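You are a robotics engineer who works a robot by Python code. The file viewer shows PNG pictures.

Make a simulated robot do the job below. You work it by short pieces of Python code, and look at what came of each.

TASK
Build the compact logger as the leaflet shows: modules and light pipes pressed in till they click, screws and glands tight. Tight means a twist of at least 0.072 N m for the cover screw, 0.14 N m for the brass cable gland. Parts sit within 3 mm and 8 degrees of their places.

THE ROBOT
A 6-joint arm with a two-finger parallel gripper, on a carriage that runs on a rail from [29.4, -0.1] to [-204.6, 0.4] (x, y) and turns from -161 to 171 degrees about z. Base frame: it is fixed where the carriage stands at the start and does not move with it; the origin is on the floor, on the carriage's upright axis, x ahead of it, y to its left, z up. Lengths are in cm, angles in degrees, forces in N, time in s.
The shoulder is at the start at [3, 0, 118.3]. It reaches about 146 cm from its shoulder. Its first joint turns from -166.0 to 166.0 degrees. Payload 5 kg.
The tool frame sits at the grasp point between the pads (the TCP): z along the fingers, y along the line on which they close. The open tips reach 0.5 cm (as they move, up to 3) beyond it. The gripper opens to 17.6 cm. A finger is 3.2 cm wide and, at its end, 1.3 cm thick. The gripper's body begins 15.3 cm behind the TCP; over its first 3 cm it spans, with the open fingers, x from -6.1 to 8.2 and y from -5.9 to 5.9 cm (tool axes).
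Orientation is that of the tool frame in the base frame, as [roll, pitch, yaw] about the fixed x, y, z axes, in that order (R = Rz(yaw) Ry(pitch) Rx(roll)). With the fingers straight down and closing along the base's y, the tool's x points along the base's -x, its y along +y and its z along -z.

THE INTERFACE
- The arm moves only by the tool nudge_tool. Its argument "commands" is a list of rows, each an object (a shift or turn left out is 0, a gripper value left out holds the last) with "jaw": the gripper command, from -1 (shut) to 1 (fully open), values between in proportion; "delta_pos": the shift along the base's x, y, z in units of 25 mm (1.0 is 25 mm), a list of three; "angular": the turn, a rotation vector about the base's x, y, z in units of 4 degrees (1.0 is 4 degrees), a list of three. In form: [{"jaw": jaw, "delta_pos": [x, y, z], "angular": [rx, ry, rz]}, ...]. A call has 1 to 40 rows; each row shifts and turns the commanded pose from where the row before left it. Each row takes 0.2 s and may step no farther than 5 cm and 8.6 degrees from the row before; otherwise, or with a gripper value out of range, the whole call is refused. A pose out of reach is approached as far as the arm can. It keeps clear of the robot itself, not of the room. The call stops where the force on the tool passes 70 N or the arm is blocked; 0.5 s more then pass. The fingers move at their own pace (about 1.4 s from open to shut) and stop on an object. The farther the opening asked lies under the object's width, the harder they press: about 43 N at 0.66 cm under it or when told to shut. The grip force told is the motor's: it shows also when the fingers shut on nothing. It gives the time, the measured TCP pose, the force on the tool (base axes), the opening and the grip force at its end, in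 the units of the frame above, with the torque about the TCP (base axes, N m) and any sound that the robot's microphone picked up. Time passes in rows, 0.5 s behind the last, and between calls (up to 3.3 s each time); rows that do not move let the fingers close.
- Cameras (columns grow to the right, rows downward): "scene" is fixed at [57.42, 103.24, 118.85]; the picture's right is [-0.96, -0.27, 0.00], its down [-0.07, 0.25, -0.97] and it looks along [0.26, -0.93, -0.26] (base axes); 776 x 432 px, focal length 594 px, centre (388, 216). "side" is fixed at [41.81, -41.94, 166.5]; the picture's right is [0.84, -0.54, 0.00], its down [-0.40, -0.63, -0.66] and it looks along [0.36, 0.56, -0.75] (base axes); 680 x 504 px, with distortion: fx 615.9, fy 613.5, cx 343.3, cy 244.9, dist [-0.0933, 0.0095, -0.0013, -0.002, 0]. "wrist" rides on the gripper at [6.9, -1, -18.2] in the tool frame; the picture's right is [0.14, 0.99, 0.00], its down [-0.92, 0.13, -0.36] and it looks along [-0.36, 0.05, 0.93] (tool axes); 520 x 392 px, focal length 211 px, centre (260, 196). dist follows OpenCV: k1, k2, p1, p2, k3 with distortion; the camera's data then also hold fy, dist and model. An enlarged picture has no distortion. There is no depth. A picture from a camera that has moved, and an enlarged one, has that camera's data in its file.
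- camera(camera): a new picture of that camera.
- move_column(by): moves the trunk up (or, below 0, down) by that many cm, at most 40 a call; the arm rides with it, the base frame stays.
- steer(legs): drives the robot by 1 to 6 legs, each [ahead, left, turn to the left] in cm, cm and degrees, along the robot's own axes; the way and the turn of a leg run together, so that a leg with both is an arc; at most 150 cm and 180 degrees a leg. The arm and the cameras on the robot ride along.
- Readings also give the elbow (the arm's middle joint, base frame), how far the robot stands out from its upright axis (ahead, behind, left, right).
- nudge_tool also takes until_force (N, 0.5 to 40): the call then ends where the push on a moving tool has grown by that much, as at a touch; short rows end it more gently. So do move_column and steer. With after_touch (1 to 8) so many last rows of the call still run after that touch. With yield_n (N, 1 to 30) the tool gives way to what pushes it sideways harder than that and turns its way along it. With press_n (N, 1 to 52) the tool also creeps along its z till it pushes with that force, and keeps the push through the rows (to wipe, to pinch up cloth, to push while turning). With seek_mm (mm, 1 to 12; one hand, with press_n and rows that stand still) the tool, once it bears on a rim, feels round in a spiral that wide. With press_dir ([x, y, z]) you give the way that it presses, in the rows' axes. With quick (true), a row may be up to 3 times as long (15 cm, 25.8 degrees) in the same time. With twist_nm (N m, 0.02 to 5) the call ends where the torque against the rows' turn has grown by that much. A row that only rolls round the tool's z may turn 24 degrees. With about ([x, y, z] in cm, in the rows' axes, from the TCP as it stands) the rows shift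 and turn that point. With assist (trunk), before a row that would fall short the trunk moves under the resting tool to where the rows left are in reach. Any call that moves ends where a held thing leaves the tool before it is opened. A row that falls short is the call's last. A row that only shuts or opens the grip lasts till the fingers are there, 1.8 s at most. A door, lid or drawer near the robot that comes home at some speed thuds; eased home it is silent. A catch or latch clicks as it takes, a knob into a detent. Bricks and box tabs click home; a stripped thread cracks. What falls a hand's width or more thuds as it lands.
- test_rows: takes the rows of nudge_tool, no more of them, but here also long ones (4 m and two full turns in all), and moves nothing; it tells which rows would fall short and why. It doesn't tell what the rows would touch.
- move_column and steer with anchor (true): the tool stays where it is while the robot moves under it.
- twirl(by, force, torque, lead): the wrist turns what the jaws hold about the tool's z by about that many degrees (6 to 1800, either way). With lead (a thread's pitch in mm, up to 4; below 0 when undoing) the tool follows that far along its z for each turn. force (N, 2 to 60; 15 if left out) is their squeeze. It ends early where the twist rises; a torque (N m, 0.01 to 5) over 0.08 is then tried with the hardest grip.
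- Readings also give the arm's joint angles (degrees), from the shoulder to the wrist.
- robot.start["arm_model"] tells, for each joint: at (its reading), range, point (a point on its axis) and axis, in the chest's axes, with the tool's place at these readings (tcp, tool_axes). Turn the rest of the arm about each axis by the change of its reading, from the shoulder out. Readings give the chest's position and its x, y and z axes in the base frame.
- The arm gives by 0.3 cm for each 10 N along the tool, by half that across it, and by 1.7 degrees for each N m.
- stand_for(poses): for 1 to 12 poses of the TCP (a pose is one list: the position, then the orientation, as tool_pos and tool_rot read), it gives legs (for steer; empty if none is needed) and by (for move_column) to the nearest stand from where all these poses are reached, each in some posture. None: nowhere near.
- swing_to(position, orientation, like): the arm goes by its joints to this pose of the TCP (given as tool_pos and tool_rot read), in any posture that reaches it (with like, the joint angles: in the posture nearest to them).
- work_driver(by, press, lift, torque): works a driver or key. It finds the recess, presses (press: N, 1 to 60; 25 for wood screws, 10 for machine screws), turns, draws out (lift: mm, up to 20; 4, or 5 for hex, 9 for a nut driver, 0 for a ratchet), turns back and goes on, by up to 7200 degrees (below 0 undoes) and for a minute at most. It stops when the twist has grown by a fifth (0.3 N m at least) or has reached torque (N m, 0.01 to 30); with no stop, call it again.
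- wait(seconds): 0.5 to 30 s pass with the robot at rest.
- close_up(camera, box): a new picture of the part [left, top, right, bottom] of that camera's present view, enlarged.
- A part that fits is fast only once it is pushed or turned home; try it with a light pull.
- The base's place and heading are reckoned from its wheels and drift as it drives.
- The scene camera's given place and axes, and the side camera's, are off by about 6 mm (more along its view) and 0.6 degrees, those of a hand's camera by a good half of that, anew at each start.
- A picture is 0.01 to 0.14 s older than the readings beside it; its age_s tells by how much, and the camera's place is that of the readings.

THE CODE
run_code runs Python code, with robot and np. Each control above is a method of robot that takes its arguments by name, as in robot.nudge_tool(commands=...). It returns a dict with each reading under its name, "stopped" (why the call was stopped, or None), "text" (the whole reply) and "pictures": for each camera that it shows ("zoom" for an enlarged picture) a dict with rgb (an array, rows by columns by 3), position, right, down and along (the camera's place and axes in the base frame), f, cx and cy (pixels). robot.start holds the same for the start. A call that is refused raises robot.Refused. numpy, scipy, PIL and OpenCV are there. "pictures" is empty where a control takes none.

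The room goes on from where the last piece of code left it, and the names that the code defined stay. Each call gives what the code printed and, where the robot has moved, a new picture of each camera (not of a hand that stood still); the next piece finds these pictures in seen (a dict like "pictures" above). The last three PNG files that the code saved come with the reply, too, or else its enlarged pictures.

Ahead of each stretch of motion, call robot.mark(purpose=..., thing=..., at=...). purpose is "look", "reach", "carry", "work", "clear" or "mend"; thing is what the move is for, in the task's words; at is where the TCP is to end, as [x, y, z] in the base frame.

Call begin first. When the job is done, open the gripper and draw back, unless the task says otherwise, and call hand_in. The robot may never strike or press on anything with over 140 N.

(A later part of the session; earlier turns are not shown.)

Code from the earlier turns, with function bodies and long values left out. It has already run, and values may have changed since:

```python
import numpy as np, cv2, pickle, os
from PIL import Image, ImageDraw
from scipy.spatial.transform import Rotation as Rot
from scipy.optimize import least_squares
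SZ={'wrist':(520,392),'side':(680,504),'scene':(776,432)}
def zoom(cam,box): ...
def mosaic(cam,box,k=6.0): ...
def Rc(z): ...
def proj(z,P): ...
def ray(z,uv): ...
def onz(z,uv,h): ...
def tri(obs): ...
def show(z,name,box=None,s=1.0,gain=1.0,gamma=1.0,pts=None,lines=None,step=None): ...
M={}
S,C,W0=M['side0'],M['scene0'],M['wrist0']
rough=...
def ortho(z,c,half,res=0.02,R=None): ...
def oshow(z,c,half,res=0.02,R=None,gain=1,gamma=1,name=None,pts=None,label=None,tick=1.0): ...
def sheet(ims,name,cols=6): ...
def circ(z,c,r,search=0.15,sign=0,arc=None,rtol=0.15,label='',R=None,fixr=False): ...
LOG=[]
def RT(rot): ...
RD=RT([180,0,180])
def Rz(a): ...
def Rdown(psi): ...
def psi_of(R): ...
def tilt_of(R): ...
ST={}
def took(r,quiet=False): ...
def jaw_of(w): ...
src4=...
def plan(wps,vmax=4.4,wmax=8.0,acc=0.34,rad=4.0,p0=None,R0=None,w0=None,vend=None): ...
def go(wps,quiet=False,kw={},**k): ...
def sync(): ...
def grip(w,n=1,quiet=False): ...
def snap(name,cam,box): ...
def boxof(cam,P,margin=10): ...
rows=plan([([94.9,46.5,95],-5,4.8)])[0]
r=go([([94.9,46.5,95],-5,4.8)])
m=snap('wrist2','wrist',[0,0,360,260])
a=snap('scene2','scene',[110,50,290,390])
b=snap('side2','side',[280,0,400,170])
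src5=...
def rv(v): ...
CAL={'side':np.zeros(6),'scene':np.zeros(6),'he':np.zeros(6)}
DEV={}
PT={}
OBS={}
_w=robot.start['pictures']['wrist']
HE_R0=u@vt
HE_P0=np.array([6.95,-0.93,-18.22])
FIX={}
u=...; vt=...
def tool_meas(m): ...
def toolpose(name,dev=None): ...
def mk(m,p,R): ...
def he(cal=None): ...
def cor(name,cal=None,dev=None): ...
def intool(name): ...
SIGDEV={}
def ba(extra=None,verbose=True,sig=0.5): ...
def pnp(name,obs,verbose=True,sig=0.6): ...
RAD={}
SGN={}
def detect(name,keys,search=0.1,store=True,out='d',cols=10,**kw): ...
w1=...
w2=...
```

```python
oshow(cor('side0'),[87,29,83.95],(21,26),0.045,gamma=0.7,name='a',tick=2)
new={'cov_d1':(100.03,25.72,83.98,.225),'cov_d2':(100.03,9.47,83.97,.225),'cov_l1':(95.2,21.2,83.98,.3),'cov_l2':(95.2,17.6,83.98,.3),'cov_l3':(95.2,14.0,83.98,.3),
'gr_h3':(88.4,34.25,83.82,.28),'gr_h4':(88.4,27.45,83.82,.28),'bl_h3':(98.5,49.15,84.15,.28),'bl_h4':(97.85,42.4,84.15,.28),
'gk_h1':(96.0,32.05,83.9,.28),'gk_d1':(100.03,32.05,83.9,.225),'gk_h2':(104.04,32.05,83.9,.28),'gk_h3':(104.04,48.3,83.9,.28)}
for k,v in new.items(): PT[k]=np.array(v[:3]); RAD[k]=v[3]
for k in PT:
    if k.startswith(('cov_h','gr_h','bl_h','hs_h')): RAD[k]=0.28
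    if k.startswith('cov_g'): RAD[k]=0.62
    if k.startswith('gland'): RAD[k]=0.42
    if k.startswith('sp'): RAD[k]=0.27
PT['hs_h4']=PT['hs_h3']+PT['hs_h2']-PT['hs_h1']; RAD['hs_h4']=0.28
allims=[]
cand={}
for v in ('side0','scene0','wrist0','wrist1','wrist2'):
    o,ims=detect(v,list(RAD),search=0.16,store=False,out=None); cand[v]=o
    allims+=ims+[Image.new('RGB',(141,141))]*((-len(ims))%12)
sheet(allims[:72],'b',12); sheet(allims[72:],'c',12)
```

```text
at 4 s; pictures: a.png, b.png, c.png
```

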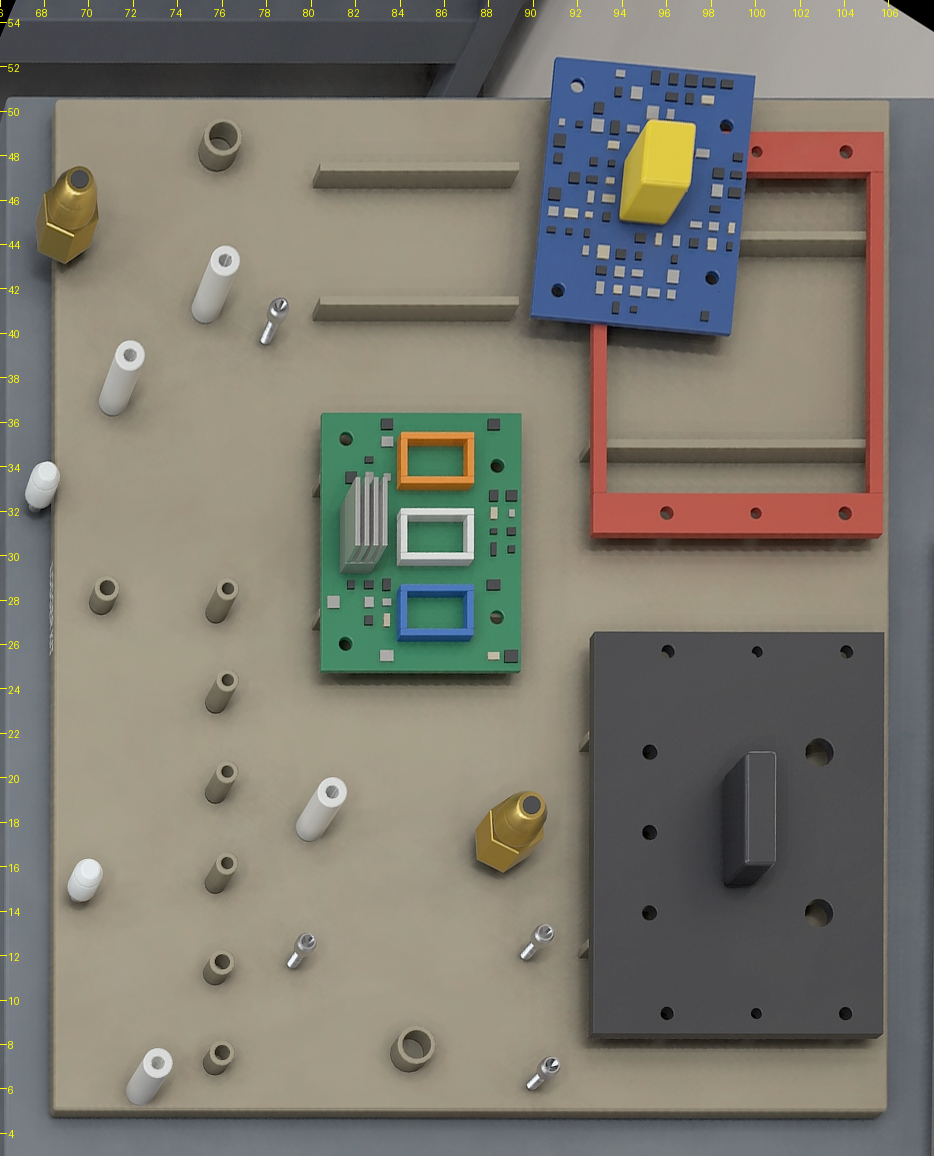

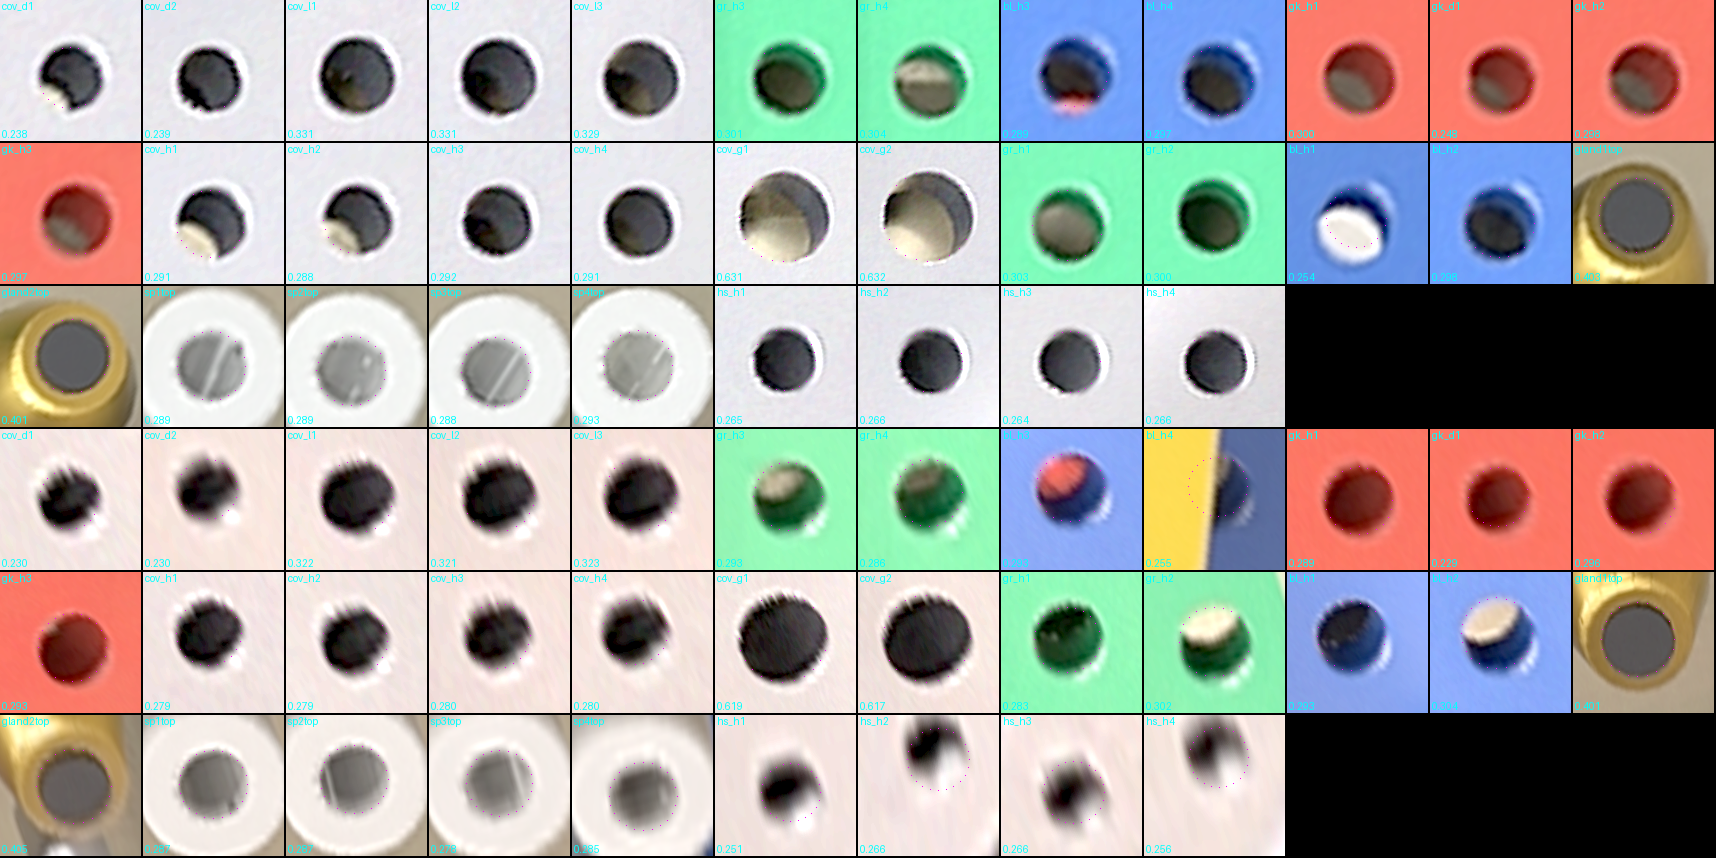

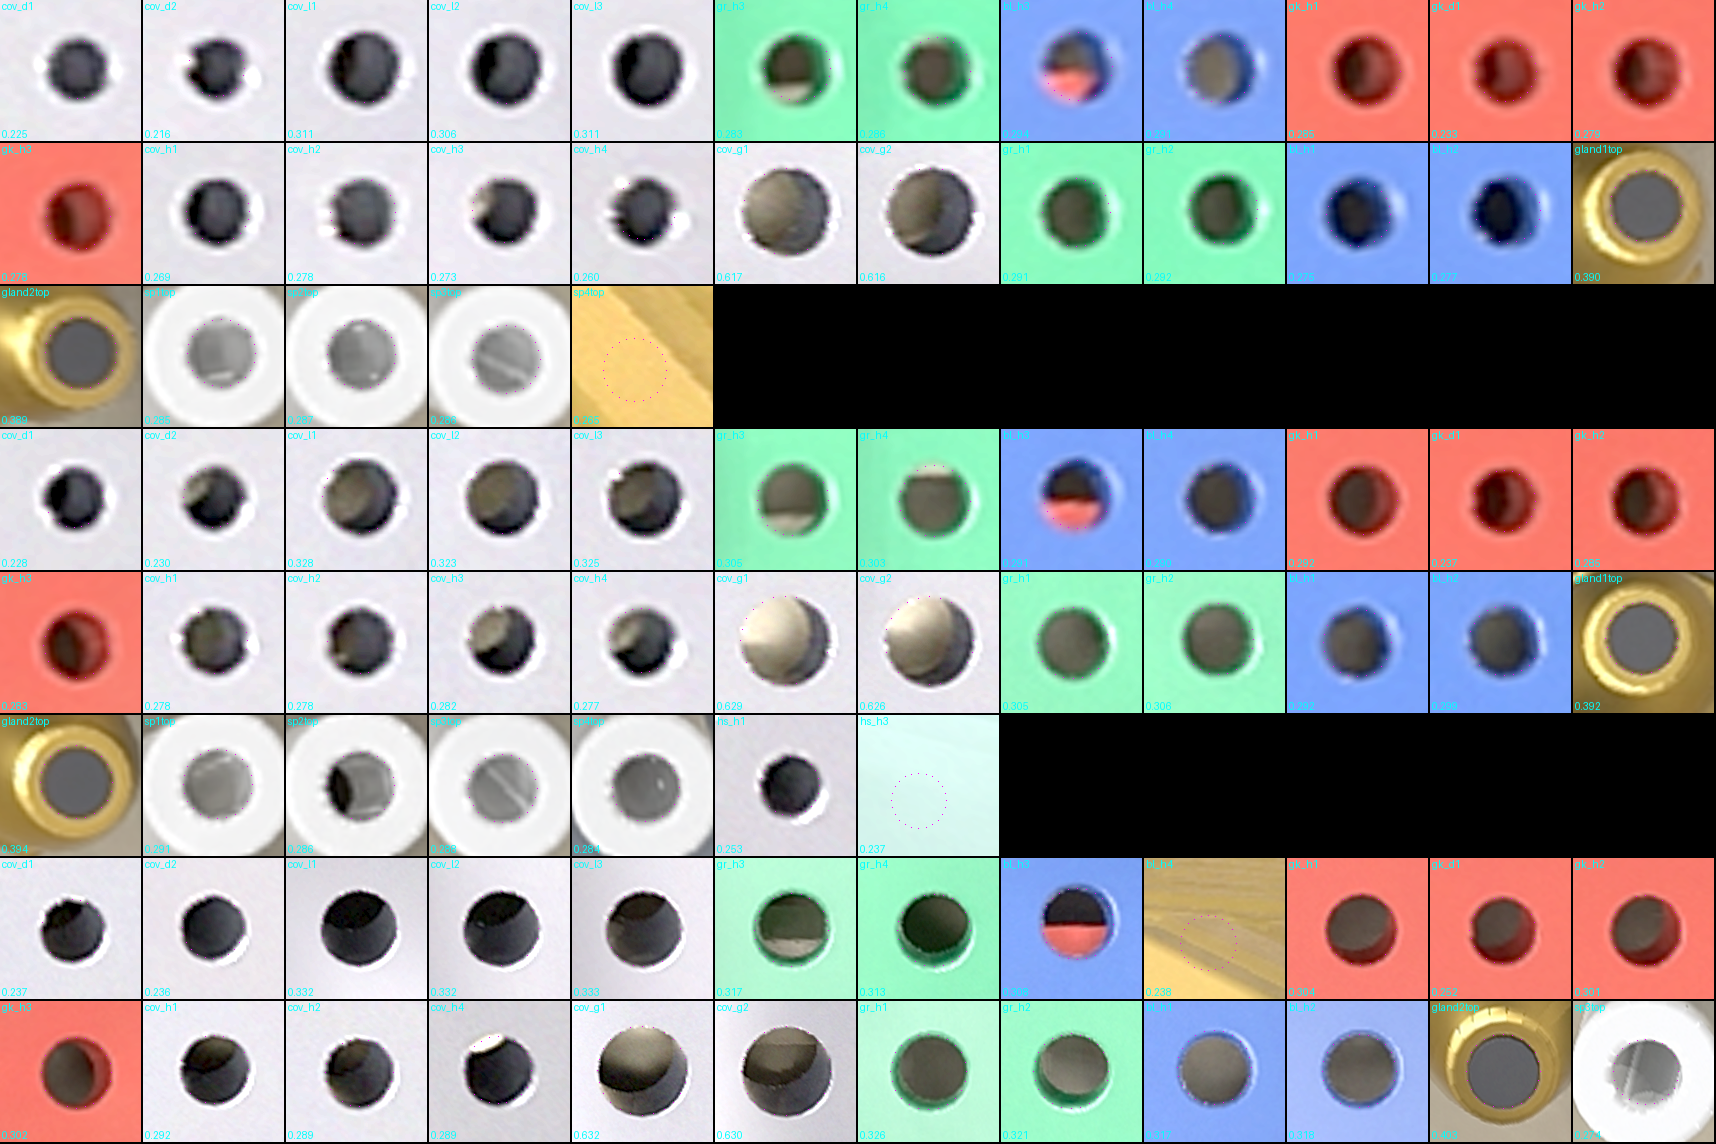

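```python
bad={('side0','bl_h1'),('scene0','bl_h4'),('wrist0','sp4top'),('wrist1','hs_h3'),('wrist2','bl_h4'),('wrist2','sp3top')}
OBS.clear()
for v,o in cand.items():
    for k,uv in o.items():
        if (v,k) not in bad: OBS[(v,k)]=uv
for k in RAD:
    if k.startswith(('gr_h','bl_h')): RAD[k]=0.31
    if k.startswith(('cov_h','sp','gk_h')): RAD[k]=0.29
    if k.startswith('cov_l'): RAD[k]=0.33
    if k.startswith(('cov_d','gk_d')): RAD[k]=0.24
    if k.startswith('hs_h'): RAD[k]=0.265
    if k.startswith('gland'): RAD[k]=0.40
ba()
kn={'k2_dm':[(825/.65,682/.65),(770,1174.4),(333,646)],'k2_mm':[(743/.65,773/.65),(757.8,931),(336,507)],'k2_dp':[(1226/.65,735/.65),(498.9,1314.4),(219,510)],'k2_mp':[(1311/.65,845/.65),(470,1045.6),(212,373)]}
p,R=toolpose('wrist2'); Rk=np.stack([R[:,1],-R[:,2],-R[:,0]],1); ims=[]
for k,uvs in kn.items():
    vs=('wrist2','scene2','side2')
    P,e=tri([(cor(v),uv) for v,uv in zip(vs,uvs)]); print(k,((P-p)@R).round(3),np.round(e,3))
    PT[k]=P
    for v,uv in zip(vs,uvs):
        z=cor(v); d=ray(z,uv); c=z['position']+d*((P-z['position'])@R[:,0])/(d@R[:,0])
        c,r_,im=circ(z,c,0.68,0.12,1,label=k,R=Rk); ims.append(im); OBS[(v,k)]=proj(z,c)
sheet(ims,'a',6)
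```

```text
side [-0.023 -0.028 -0.258 -0.027 -0.183 -0.046] sd [0.31 0.37 0.33 0.14 0.1  0.18]
scene [ 0.321 -0.35  -0.094 -0.334  0.256 -0.239] sd [0.34 0.34 0.37 0.18 0.14 0.1 ]
he [-0.109  0.047  0.14   0.203 -0.281  0.316] sd [0.27 0.3  0.28 0.17 0.1  0.15]
scene0 32 med 0.14 [] 
side0 32 med 0.11 [] 
wrist0 28 med 0.15 [] [-0.079 -0.107 -0.007  0.023 -0.048 -0.024]
wrist1 30 med 0.12 [] [ 0.004  0.008  0.005  0.002  0.007 -0.017]
wrist2 22 med 0.12 [] [-0.001  0.    -0.003 -0.034  0.03   0.007]
k2_dm [ 1.762 -4.203 -1.71 ] [0.017 0.052 0.052]
k2_mm [ 1.712 -4.323 -6.777] [0.06  0.021 0.076]
k2_dp [ 1.762  4.241 -1.741] [0.016 0.011 0.018]
k2_mp [ 1.749  4.351 -6.785] [0.015 0.007 0.013]
at 4 s; pictures: a.png
```

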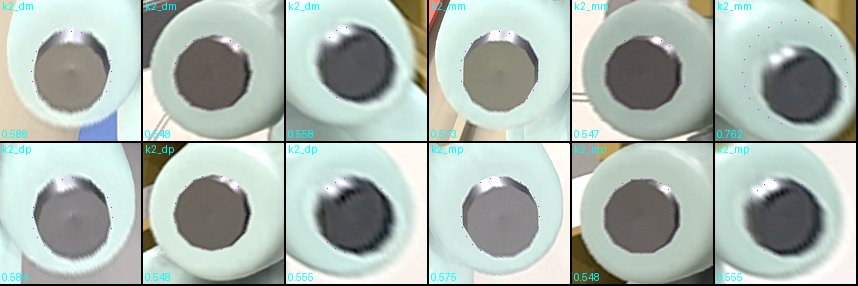

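```python
for k in kn:
    for v in ('wrist2','scene2','side2'): OBS.pop((v,k),None)
p,R=toolpose('wrist2')
Rp=np.stack([R[:,0],-R[:,2],R[:,1]],1)
ims=[]
for v,y in (('scene2',-2.38),('side2',2.38),('wrist2',-2.38),('wrist2',2.38)):
    ims.append(oshow(cor(v),p+R@[0,y,0],(2.3,4.2),0.0125,R=Rp,gamma=0.7,label=v,tick=0.5))
sheet(ims,'a',4)
# finger profile, seen on its side plane x=1.6
Rk=np.stack([R[:,1],-R[:,2],-R[:,0]],1)
ims=[oshow(cor(v),p+R@[1.6,0,0],(6,4.2),0.0125,R=Rk,gamma=0.7,label=v,tick=0.5) for v in ('wrist2','scene2')]
sheet(ims,'b',2)
```

```text
at 4 s; pictures: a.png, b.png
```

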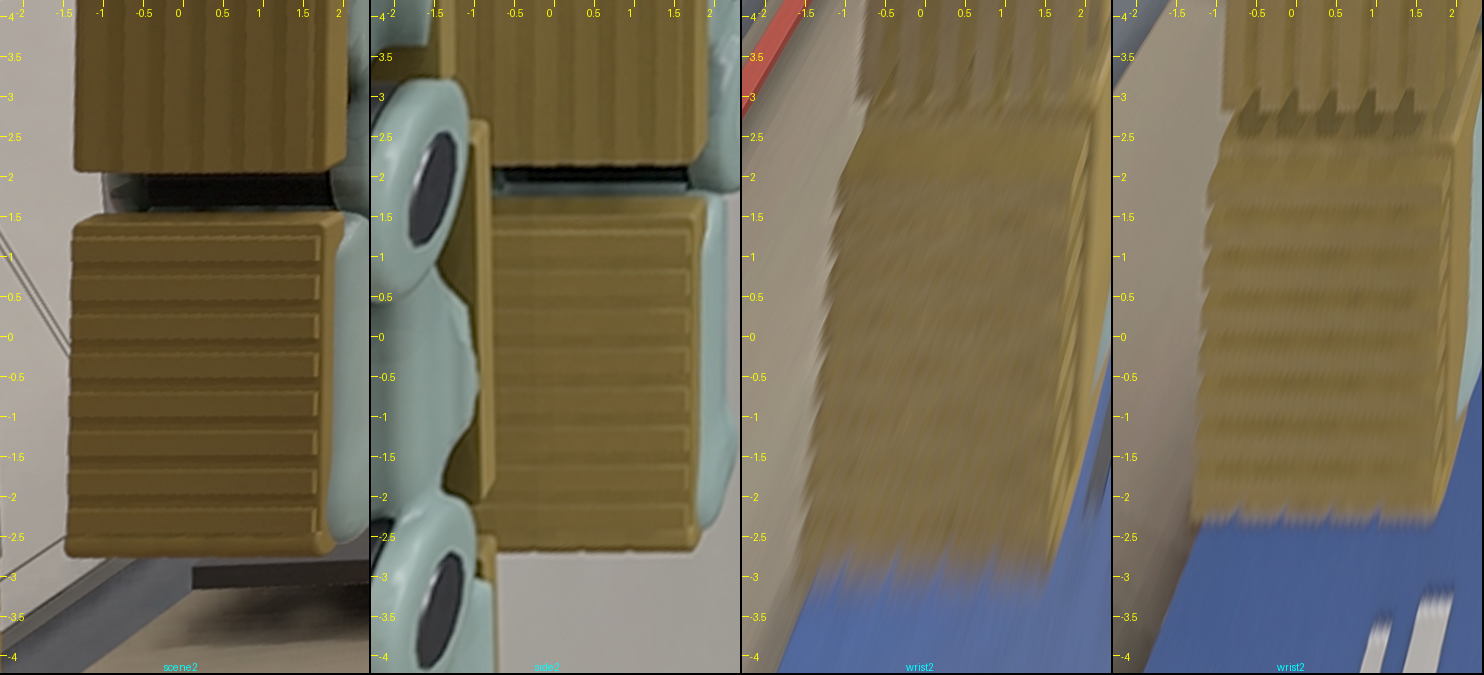

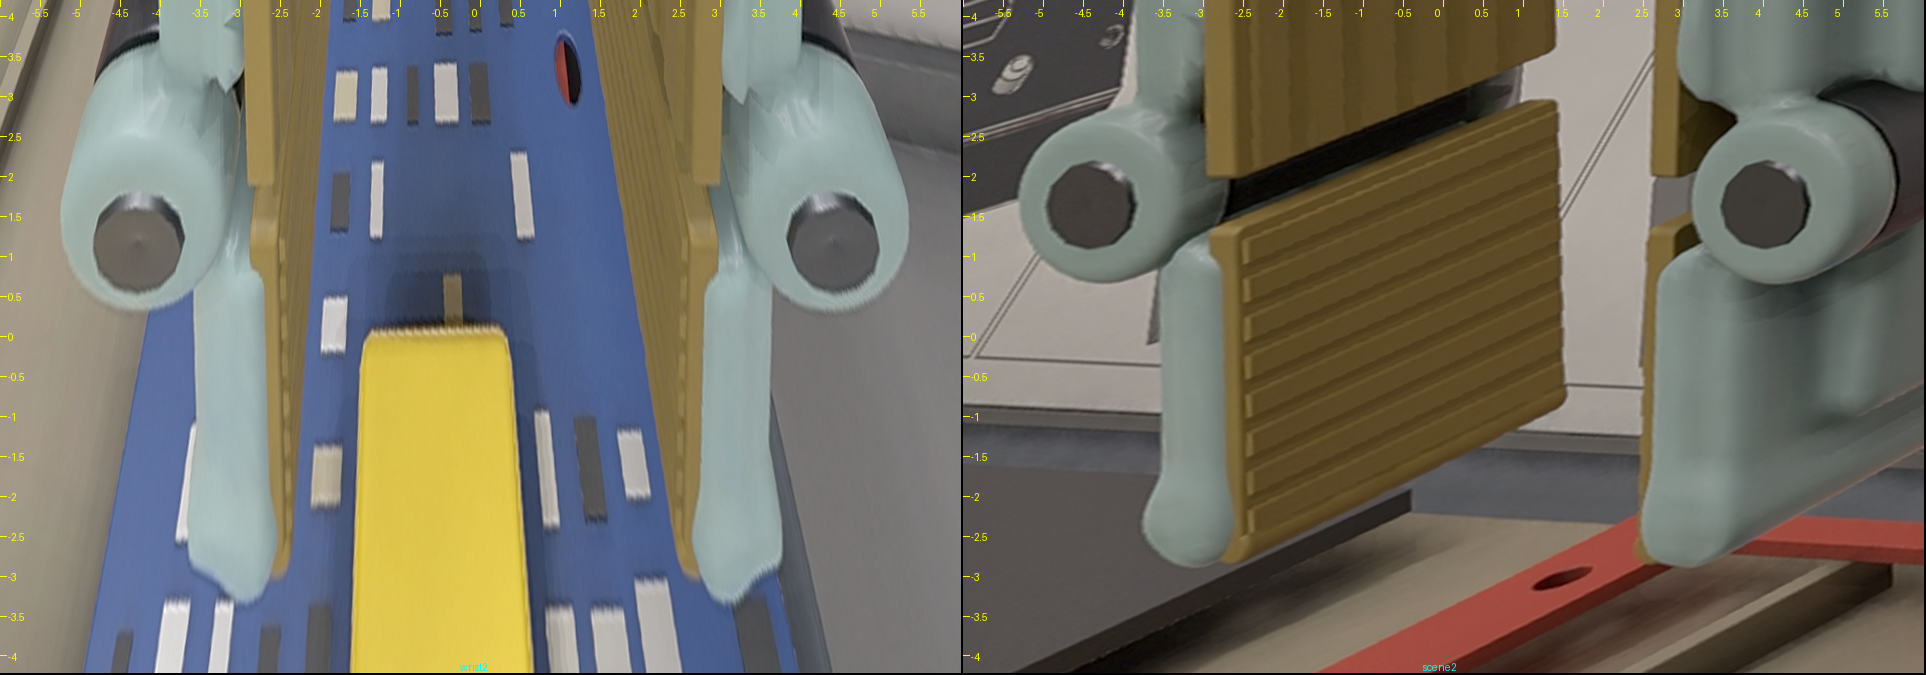

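```python
for k in sorted(PT): print(k,PT[k].round(3))
def frame_from(keys,model):
    A=np.array(model,float); B=np.array([PT[k] for k in keys]); a0=A.mean(0); b0=B.mean(0)
    a=A-a0; b=(B-b0)[:,:2]
    th=np.arctan2((a[:,0]*b[:,1]-a[:,1]*b[:,0]).sum(),(a[:,:2]*b).sum())
    o=b0-Rz(np.degrees(th))@np.r_[a0[:2],0]
    return o,np.degrees(th),((B-o)@Rz(np.degrees(th))).round(3)
BH=[(-3.4,4.62),(-3.4,-4.62),(3.4,3.4),(3.4,-3.4)]
print('green',frame_from(['gr_h1','gr_h2','gr_h3','gr_h4'],BH))
ob,ab,_=frame_from(['bl_h1','bl_h2','bl_h3','bl_h4'],BH); print('blue',ob,ab,_)
HH=[(-4.02,-8.13),(4.02,-8.13),(-4.02,8.13),(4.02,8.13)]
oh,ah,_=frame_from(['hs_h1','hs_h2','hs_h3','hs_h4'],HH); print('housing',oh,ah,_)
ims=[oshow(cor(v),ob+[0,0,1.8],3,0.015,R=Rz(ab),label=v,tick=0.5) for v in ('wrist2','wrist1','side0','scene0')]
sheet(ims,'a',4)
ims=[oshow(cor(v),oh+[0,0,-0.8],(7,9.5),0.02,R=Rz(ah),label=v,gamma=0.6) for v in ('side0','scene0')]
sheet(ims,'b',2)
```

```text
bl_h1 [91.812 51.023 84.2  ]
bl_h2 [90.952 41.842 84.163]
bl_h3 [98.493 49.172 84.171]
bl_h4 [97.859 42.404 84.146]
cov_d1 [99.953 25.732 84.032]
cov_d2 [99.933  9.515 83.995]
cov_g1 [102.756  21.223  84.016]
cov_g2 [102.739  14.017  84.003]
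cov_h1 [95.95  25.741 84.038]
cov_h2 [103.961  25.728  84.032]
cov_h3 [95.921  9.526 84.004]
cov_h4 [103.932   9.513  83.996]
cov_l1 [95.143 21.238 84.027]
cov_l2 [95.136 17.635 84.02 ]
cov_l3 [95.13  14.029 84.013]
gk_d1 [99.969 32.039 83.939]
gk_h1 [95.959 32.047 83.951]
gk_h2 [103.966  32.034  83.945]
gk_h3 [103.993  48.249  83.971]
gland1top [68.956 45.05  85.837]
gland2top [88.831 17.596 85.75 ]
gr_h1 [81.583 35.465 83.876]
gr_h2 [81.576 26.256 83.845]
gr_h3 [88.398 34.248 83.859]
gr_h4 [88.389 27.444 83.84 ]
hs_h1 [86.085 -7.235 87.581]
hs_h2 [ 82.179 -14.232  87.586]
hs_h3 [100.243 -15.134  87.537]
hs_h4 [ 96.346 -22.131  87.541]
k2_dm [92.697 42.499 96.68 ]
k2_dp [93.419 50.912 96.687]
k2_mm [ 92.73   42.391 101.748]
k2_mp [ 93.436  51.036 101.731]
sp1top [75.656 42.232 85.106]
sp2top [71.448 38.039 85.103]
sp3top [80.426 18.709 85.045]
sp4top [72.694  6.708 85.029]
green (array([84.98652695, 30.85334298, 83.85510809]), np.float64(-0.08148281683963655), array([[-3.410e+00,  4.607e+00,  2.100e-02],
       [-3.404e+00, -4.603e+00, -1.000e-02],
       [ 3.406e+00,  3.400e+00,  4.000e-03],
       [ 3.408e+00, -3.404e+00, -1.500e-02]]))
blue [94.7791695  46.11029127 84.17028099] -5.3808499884575935 [[-3.414e+00  4.613e+00  3.000e-02]
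 [-3.410e+00 -4.609e+00 -7.000e-03]
 [ 3.411e+00  3.397e+00  1.000e-03]
 [ 3.414e+00 -3.401e+00 -2.400e-02]]
housing [ 91.21325654 -14.6833239   87.56123649] -119.14928276564518 [[-4.007 -8.106  0.02 ]
 [ 4.007 -8.11   0.025]
 [-4.005  8.106 -0.025]
 [ 4.005  8.11  -0.02 ]]
at 4 s; pictures: a.png, b.png
```

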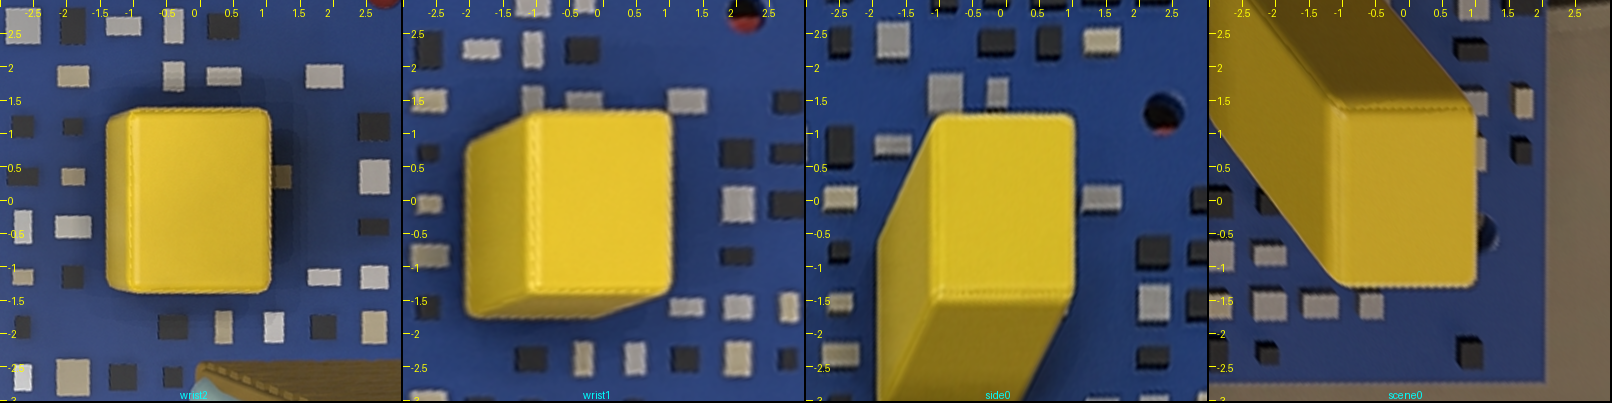

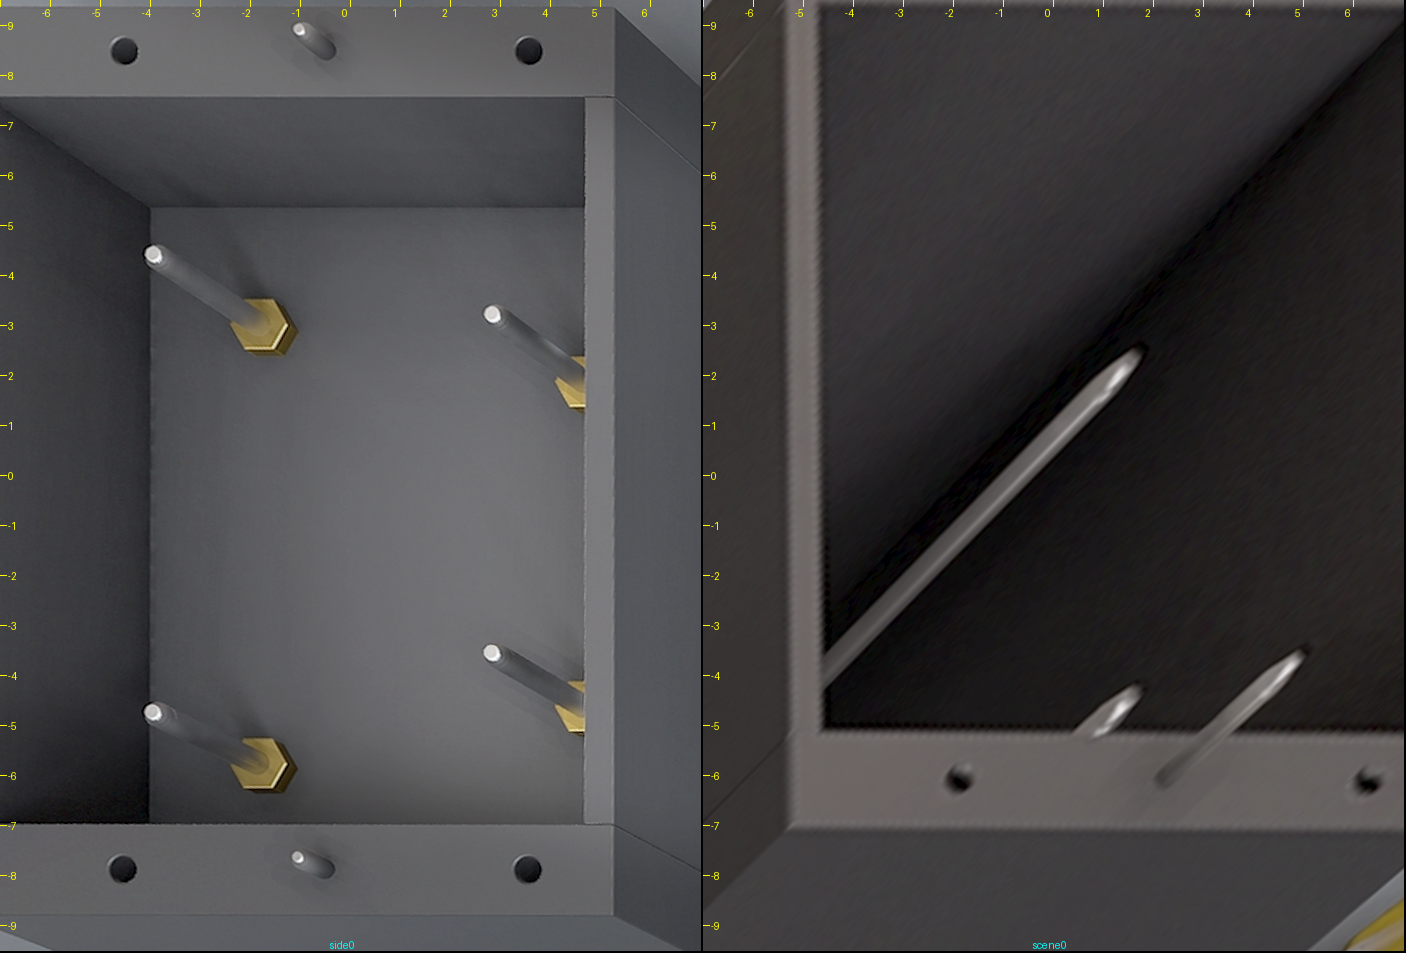

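```python
p,R=toolpose('wrist2'); print('est',p,psi_of(R),tilt_of(R),'cmd',ST['cp'])
off=p-ST['cp']
tgt=np.array([ob[0]+0.12,ob[1],87.4])-off*0.7
robot.mark(purpose='reach',thing='blue board',at=tgt.round(1).tolist())
go([(tgt+[0,0,3.0],ab,4.0),(tgt,ab,3.8)],vmax=2.2,rad=1.5)
m=snap('wrist3','wrist',[150,90,370,260])
show(m,'a',s=0.9,gamma=0.8)
a=snap('scene3','scene',[150,300,275,390]); show(a,'b',s=1.3,gamma=0.8)
```

```text
est [94.81433513 46.53074185 94.96118387] -4.906544604881339 [ 0.07237405 -0.17349503] cmd [94.9 46.5 95. ]
t 6.0 pos [95.02, 46.06, 87.61] psi -5.70 tilt [-0.23 -0.28] F [0.0, 0.3, 0.3] M [-0.02, 0.01, -0.03] w 3.76 gf 0.0 stop None
   | joints allow a turn about the tool's z of: [130.0, -210.0]
   rows 6 meas-cmd [ 0.06 -0.03  0.18]
at 6 s; pictures: scene, wrist, side, a.png, b.png
```

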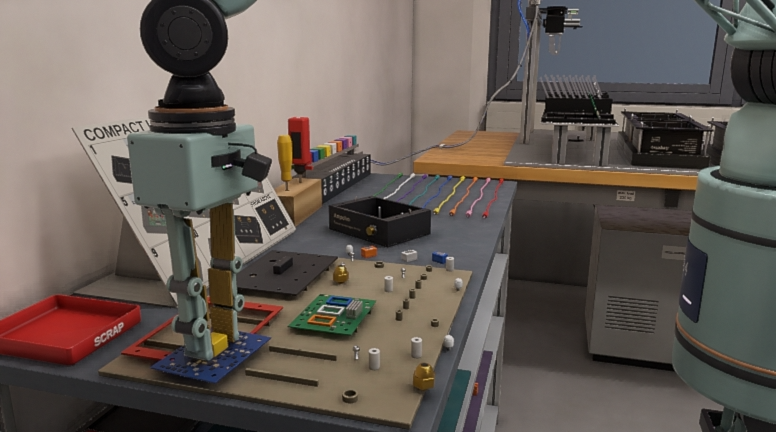

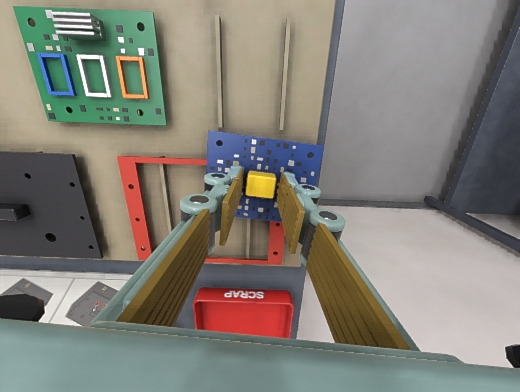

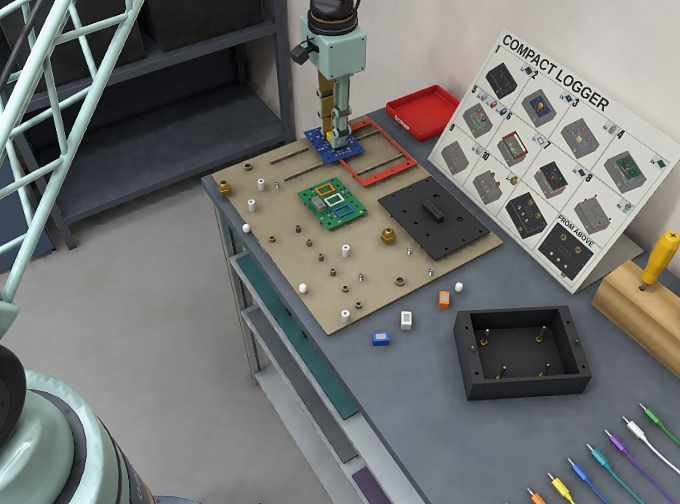

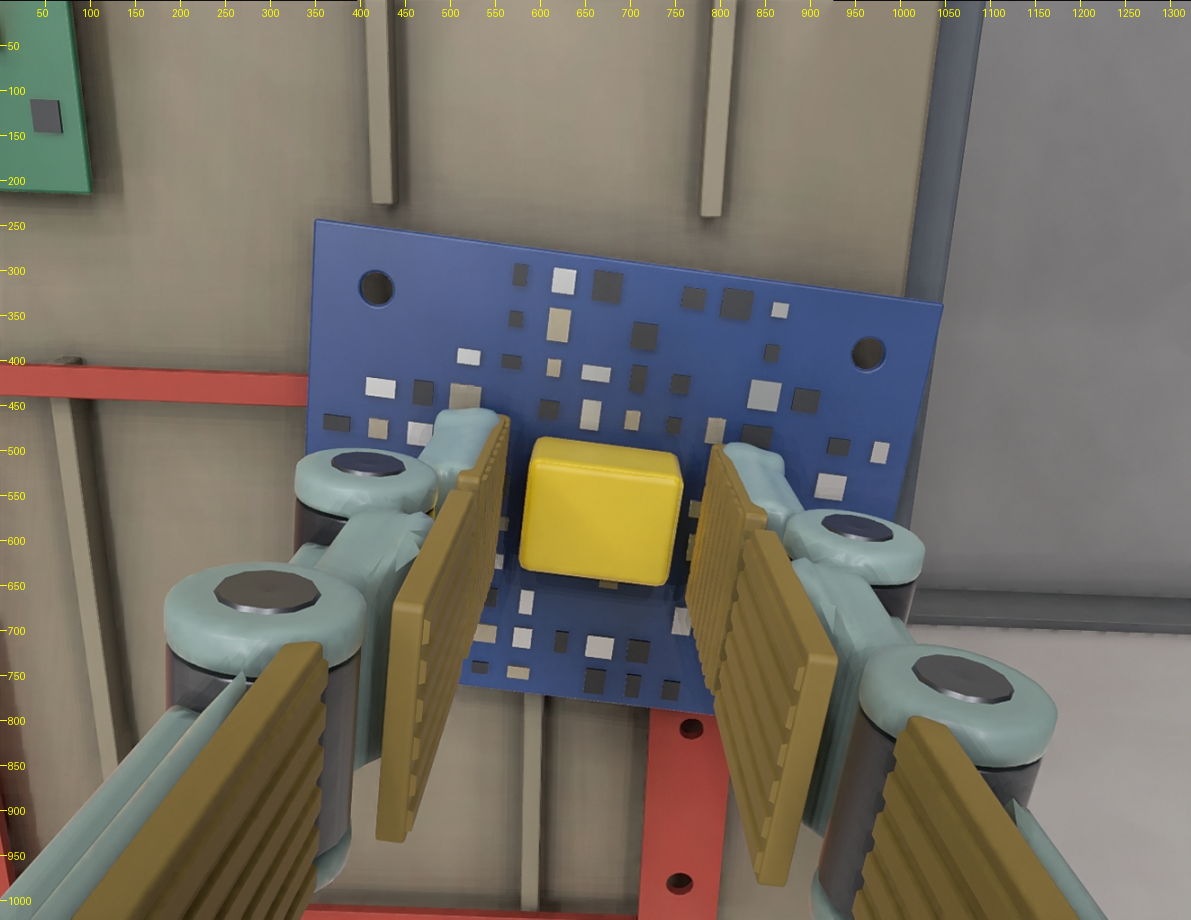

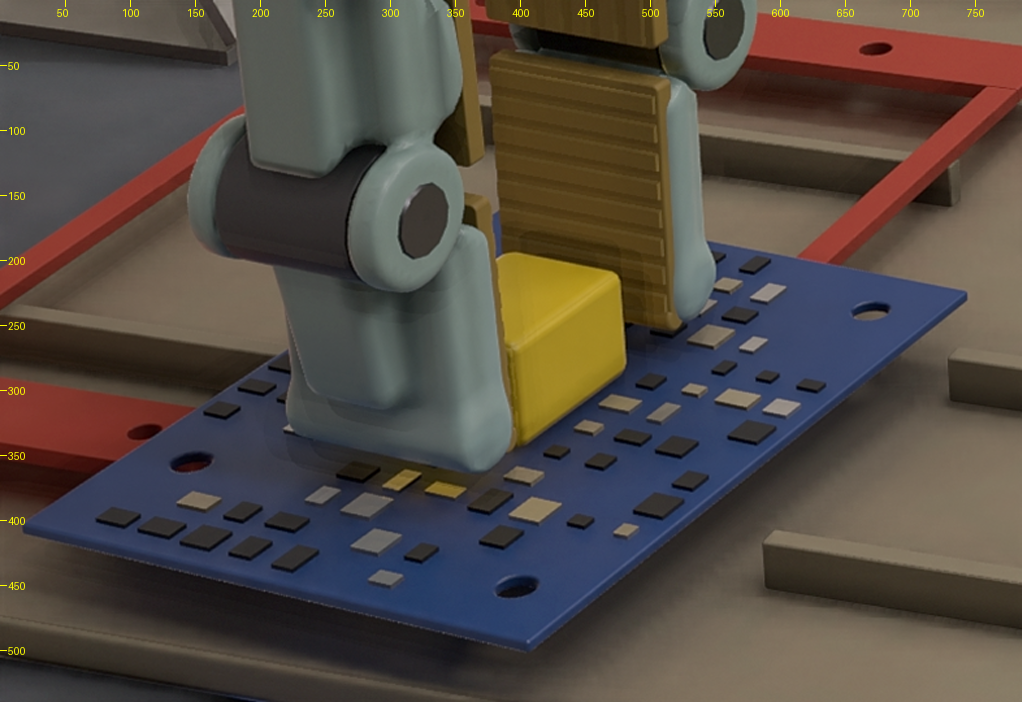

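```python
m=snap('wrist3','wrist',[0,0,370,260])
o,ims=detect('wrist3',[k for k in RAD if not k.startswith('hs')],search=0.12,store=False,out='a')
cand['wrist3']=o
print(tool_meas(m)[0],psi_of(tool_meas(m)[1]),tilt_of(tool_meas(m)[1]))
robot.mark(purpose='reach',thing='blue board',at=ST['cp'].round(1).tolist())
grip(1.9)
m=snap('wrist4','wrist',[0,0,370,260])
show(m,'b',[1100,700,2100,1400],s=1.0,gamma=0.8)
```

```text
[94.97759195 46.10825584 87.61061566] -5.71168169831715 [-0.15604711 -0.30146616]
t 6.8 pos [95.02, 46.06, 87.59] psi -5.70 tilt [-0.13 -0.29] F [0.1, 0.2, -0.3] M [-0.02, -0.02, 0.03] w 2.78 gf 35.7 stop None
   | mean force: [-0.08, 0.03, -0.22] | joints allow a turn about the tool's z of: [130.0, -210.0]
at 7 s; pictures: scene, wrist, side, a.png, b.png
```

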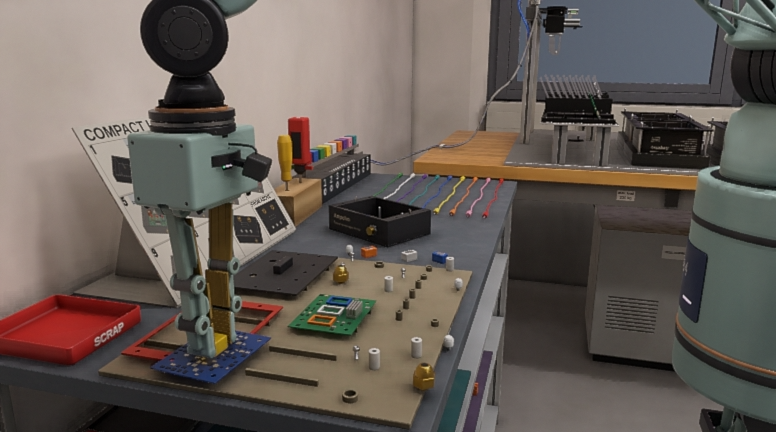

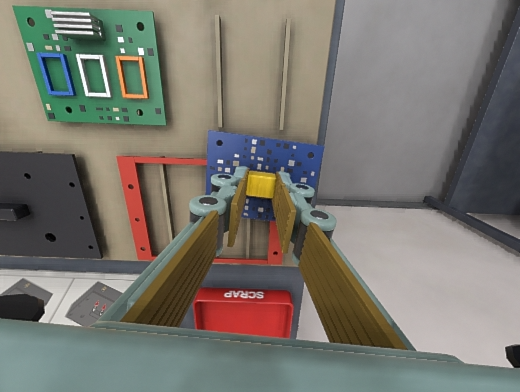

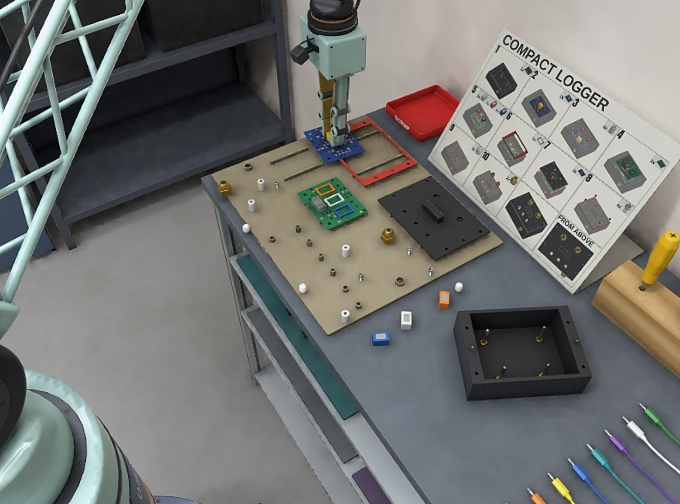

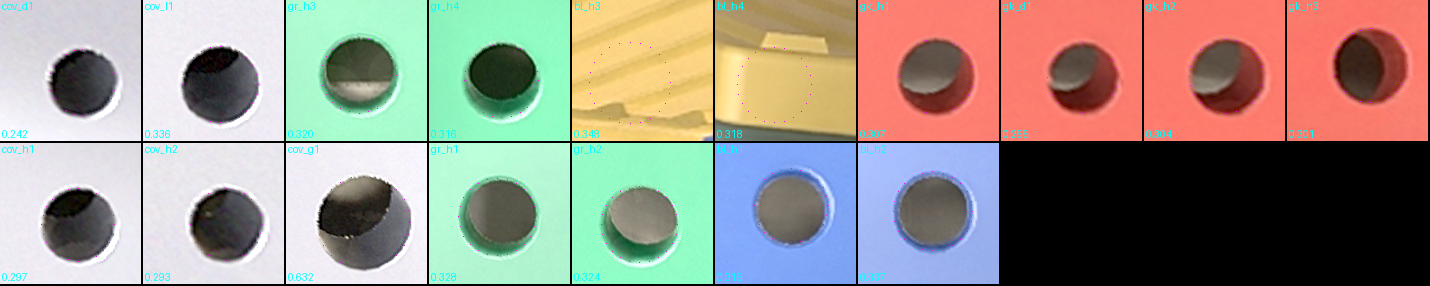

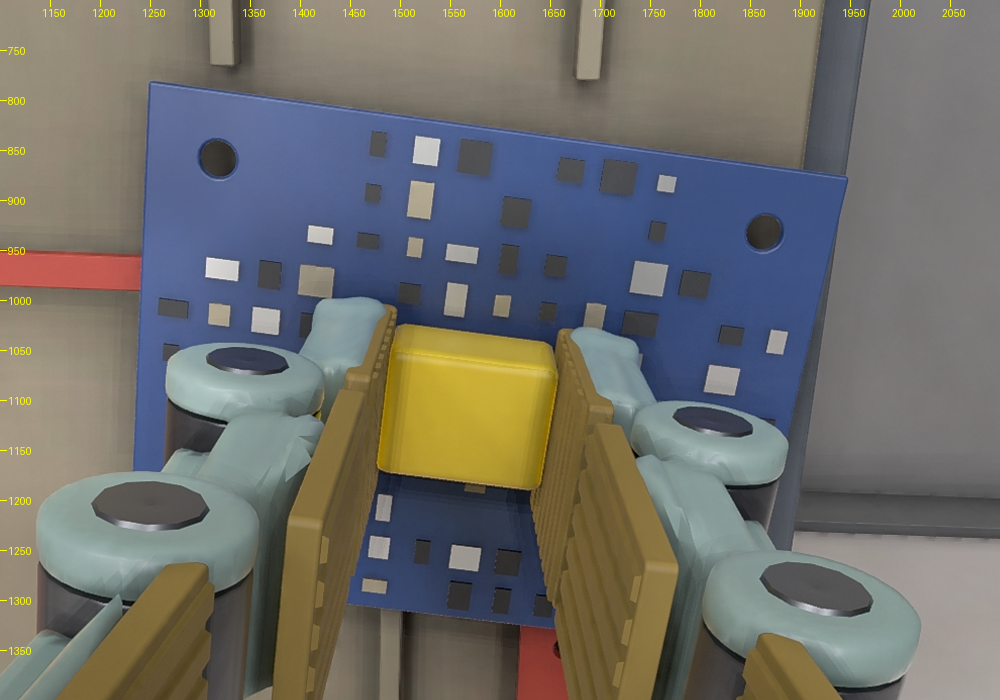

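```python
for k,uv in cand['wrist3'].items():
    if k not in ('bl_h3','bl_h4'): OBS[('wrist3',k)]=uv
LEVEL=[[k for k in PT if k.startswith('cov_')],[k for k in PT if k.startswith('gk_')],[k for k in PT if k.startswith('gr_h')],['hs_h1','hs_h2','hs_h3','hs_h4'],['sp1top','sp2top','sp3top','sp4top'],['gland1top','gland2top']]
def extra(cal,dev,P):
    out=[]
    for g in LEVEL:
        zz=np.array([P[k][2] for k in g if k in P]); out.append((zz-zz.mean())/0.01)
    return np.concatenate(out)
ba(extra)
oh,ah,_=frame_from(['hs_h1','hs_h2','hs_h3','hs_h4'],HH); print('housing',oh,ah,_)
show(C,'a',[1560,530,1980,700],3,gamma=0.6)
show(S,'b',[1620,1330,2400,1740],1.8,gamma=0.7)
```

```text
side [ 0.076 -0.214 -0.177 -0.081 -0.135 -0.207] sd [0.29 0.28 0.3  0.04 0.08 0.08]
scene [ 0.356 -0.267  0.119 -0.195  0.158 -0.218] sd [0.33 0.29 0.33 0.02 0.1  0.04]
he [-0.184 -0.038  0.155  0.301 -0.374  0.219] sd [0.27 0.29 0.28 0.05 0.06 0.11]
scene0 32 med 0.14 [] 
side0 32 med 0.10 [] 
wrist0 28 med 0.16 [] [-0.037 -0.126 -0.017  0.011 -0.031 -0.022]
wrist1 30 med 0.13 [] [ 0.013  0.022  0.014 -0.008  0.01  -0.017]
wrist2 22 med 0.10 [] [ 0.003  0.016  0.046 -0.054  0.044 -0.001]
wrist3 15 med 0.12 [] [-0.016 -0.028 -0.051  0.036 -0.039  0.014]
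housing [ 91.40773237 -14.70764652  87.76925897] -119.06132540567985 [[-4.001e+00 -8.094e+00 -2.000e-03]
 [ 3.999e+00 -8.095e+00  3.000e-03]
 [-3.996e+00  8.091e+00 -3.000e-03]
 [ 3.998e+00  8.099e+00  1.000e-03]]
at 7 s; pictures: a.png, b.png
```

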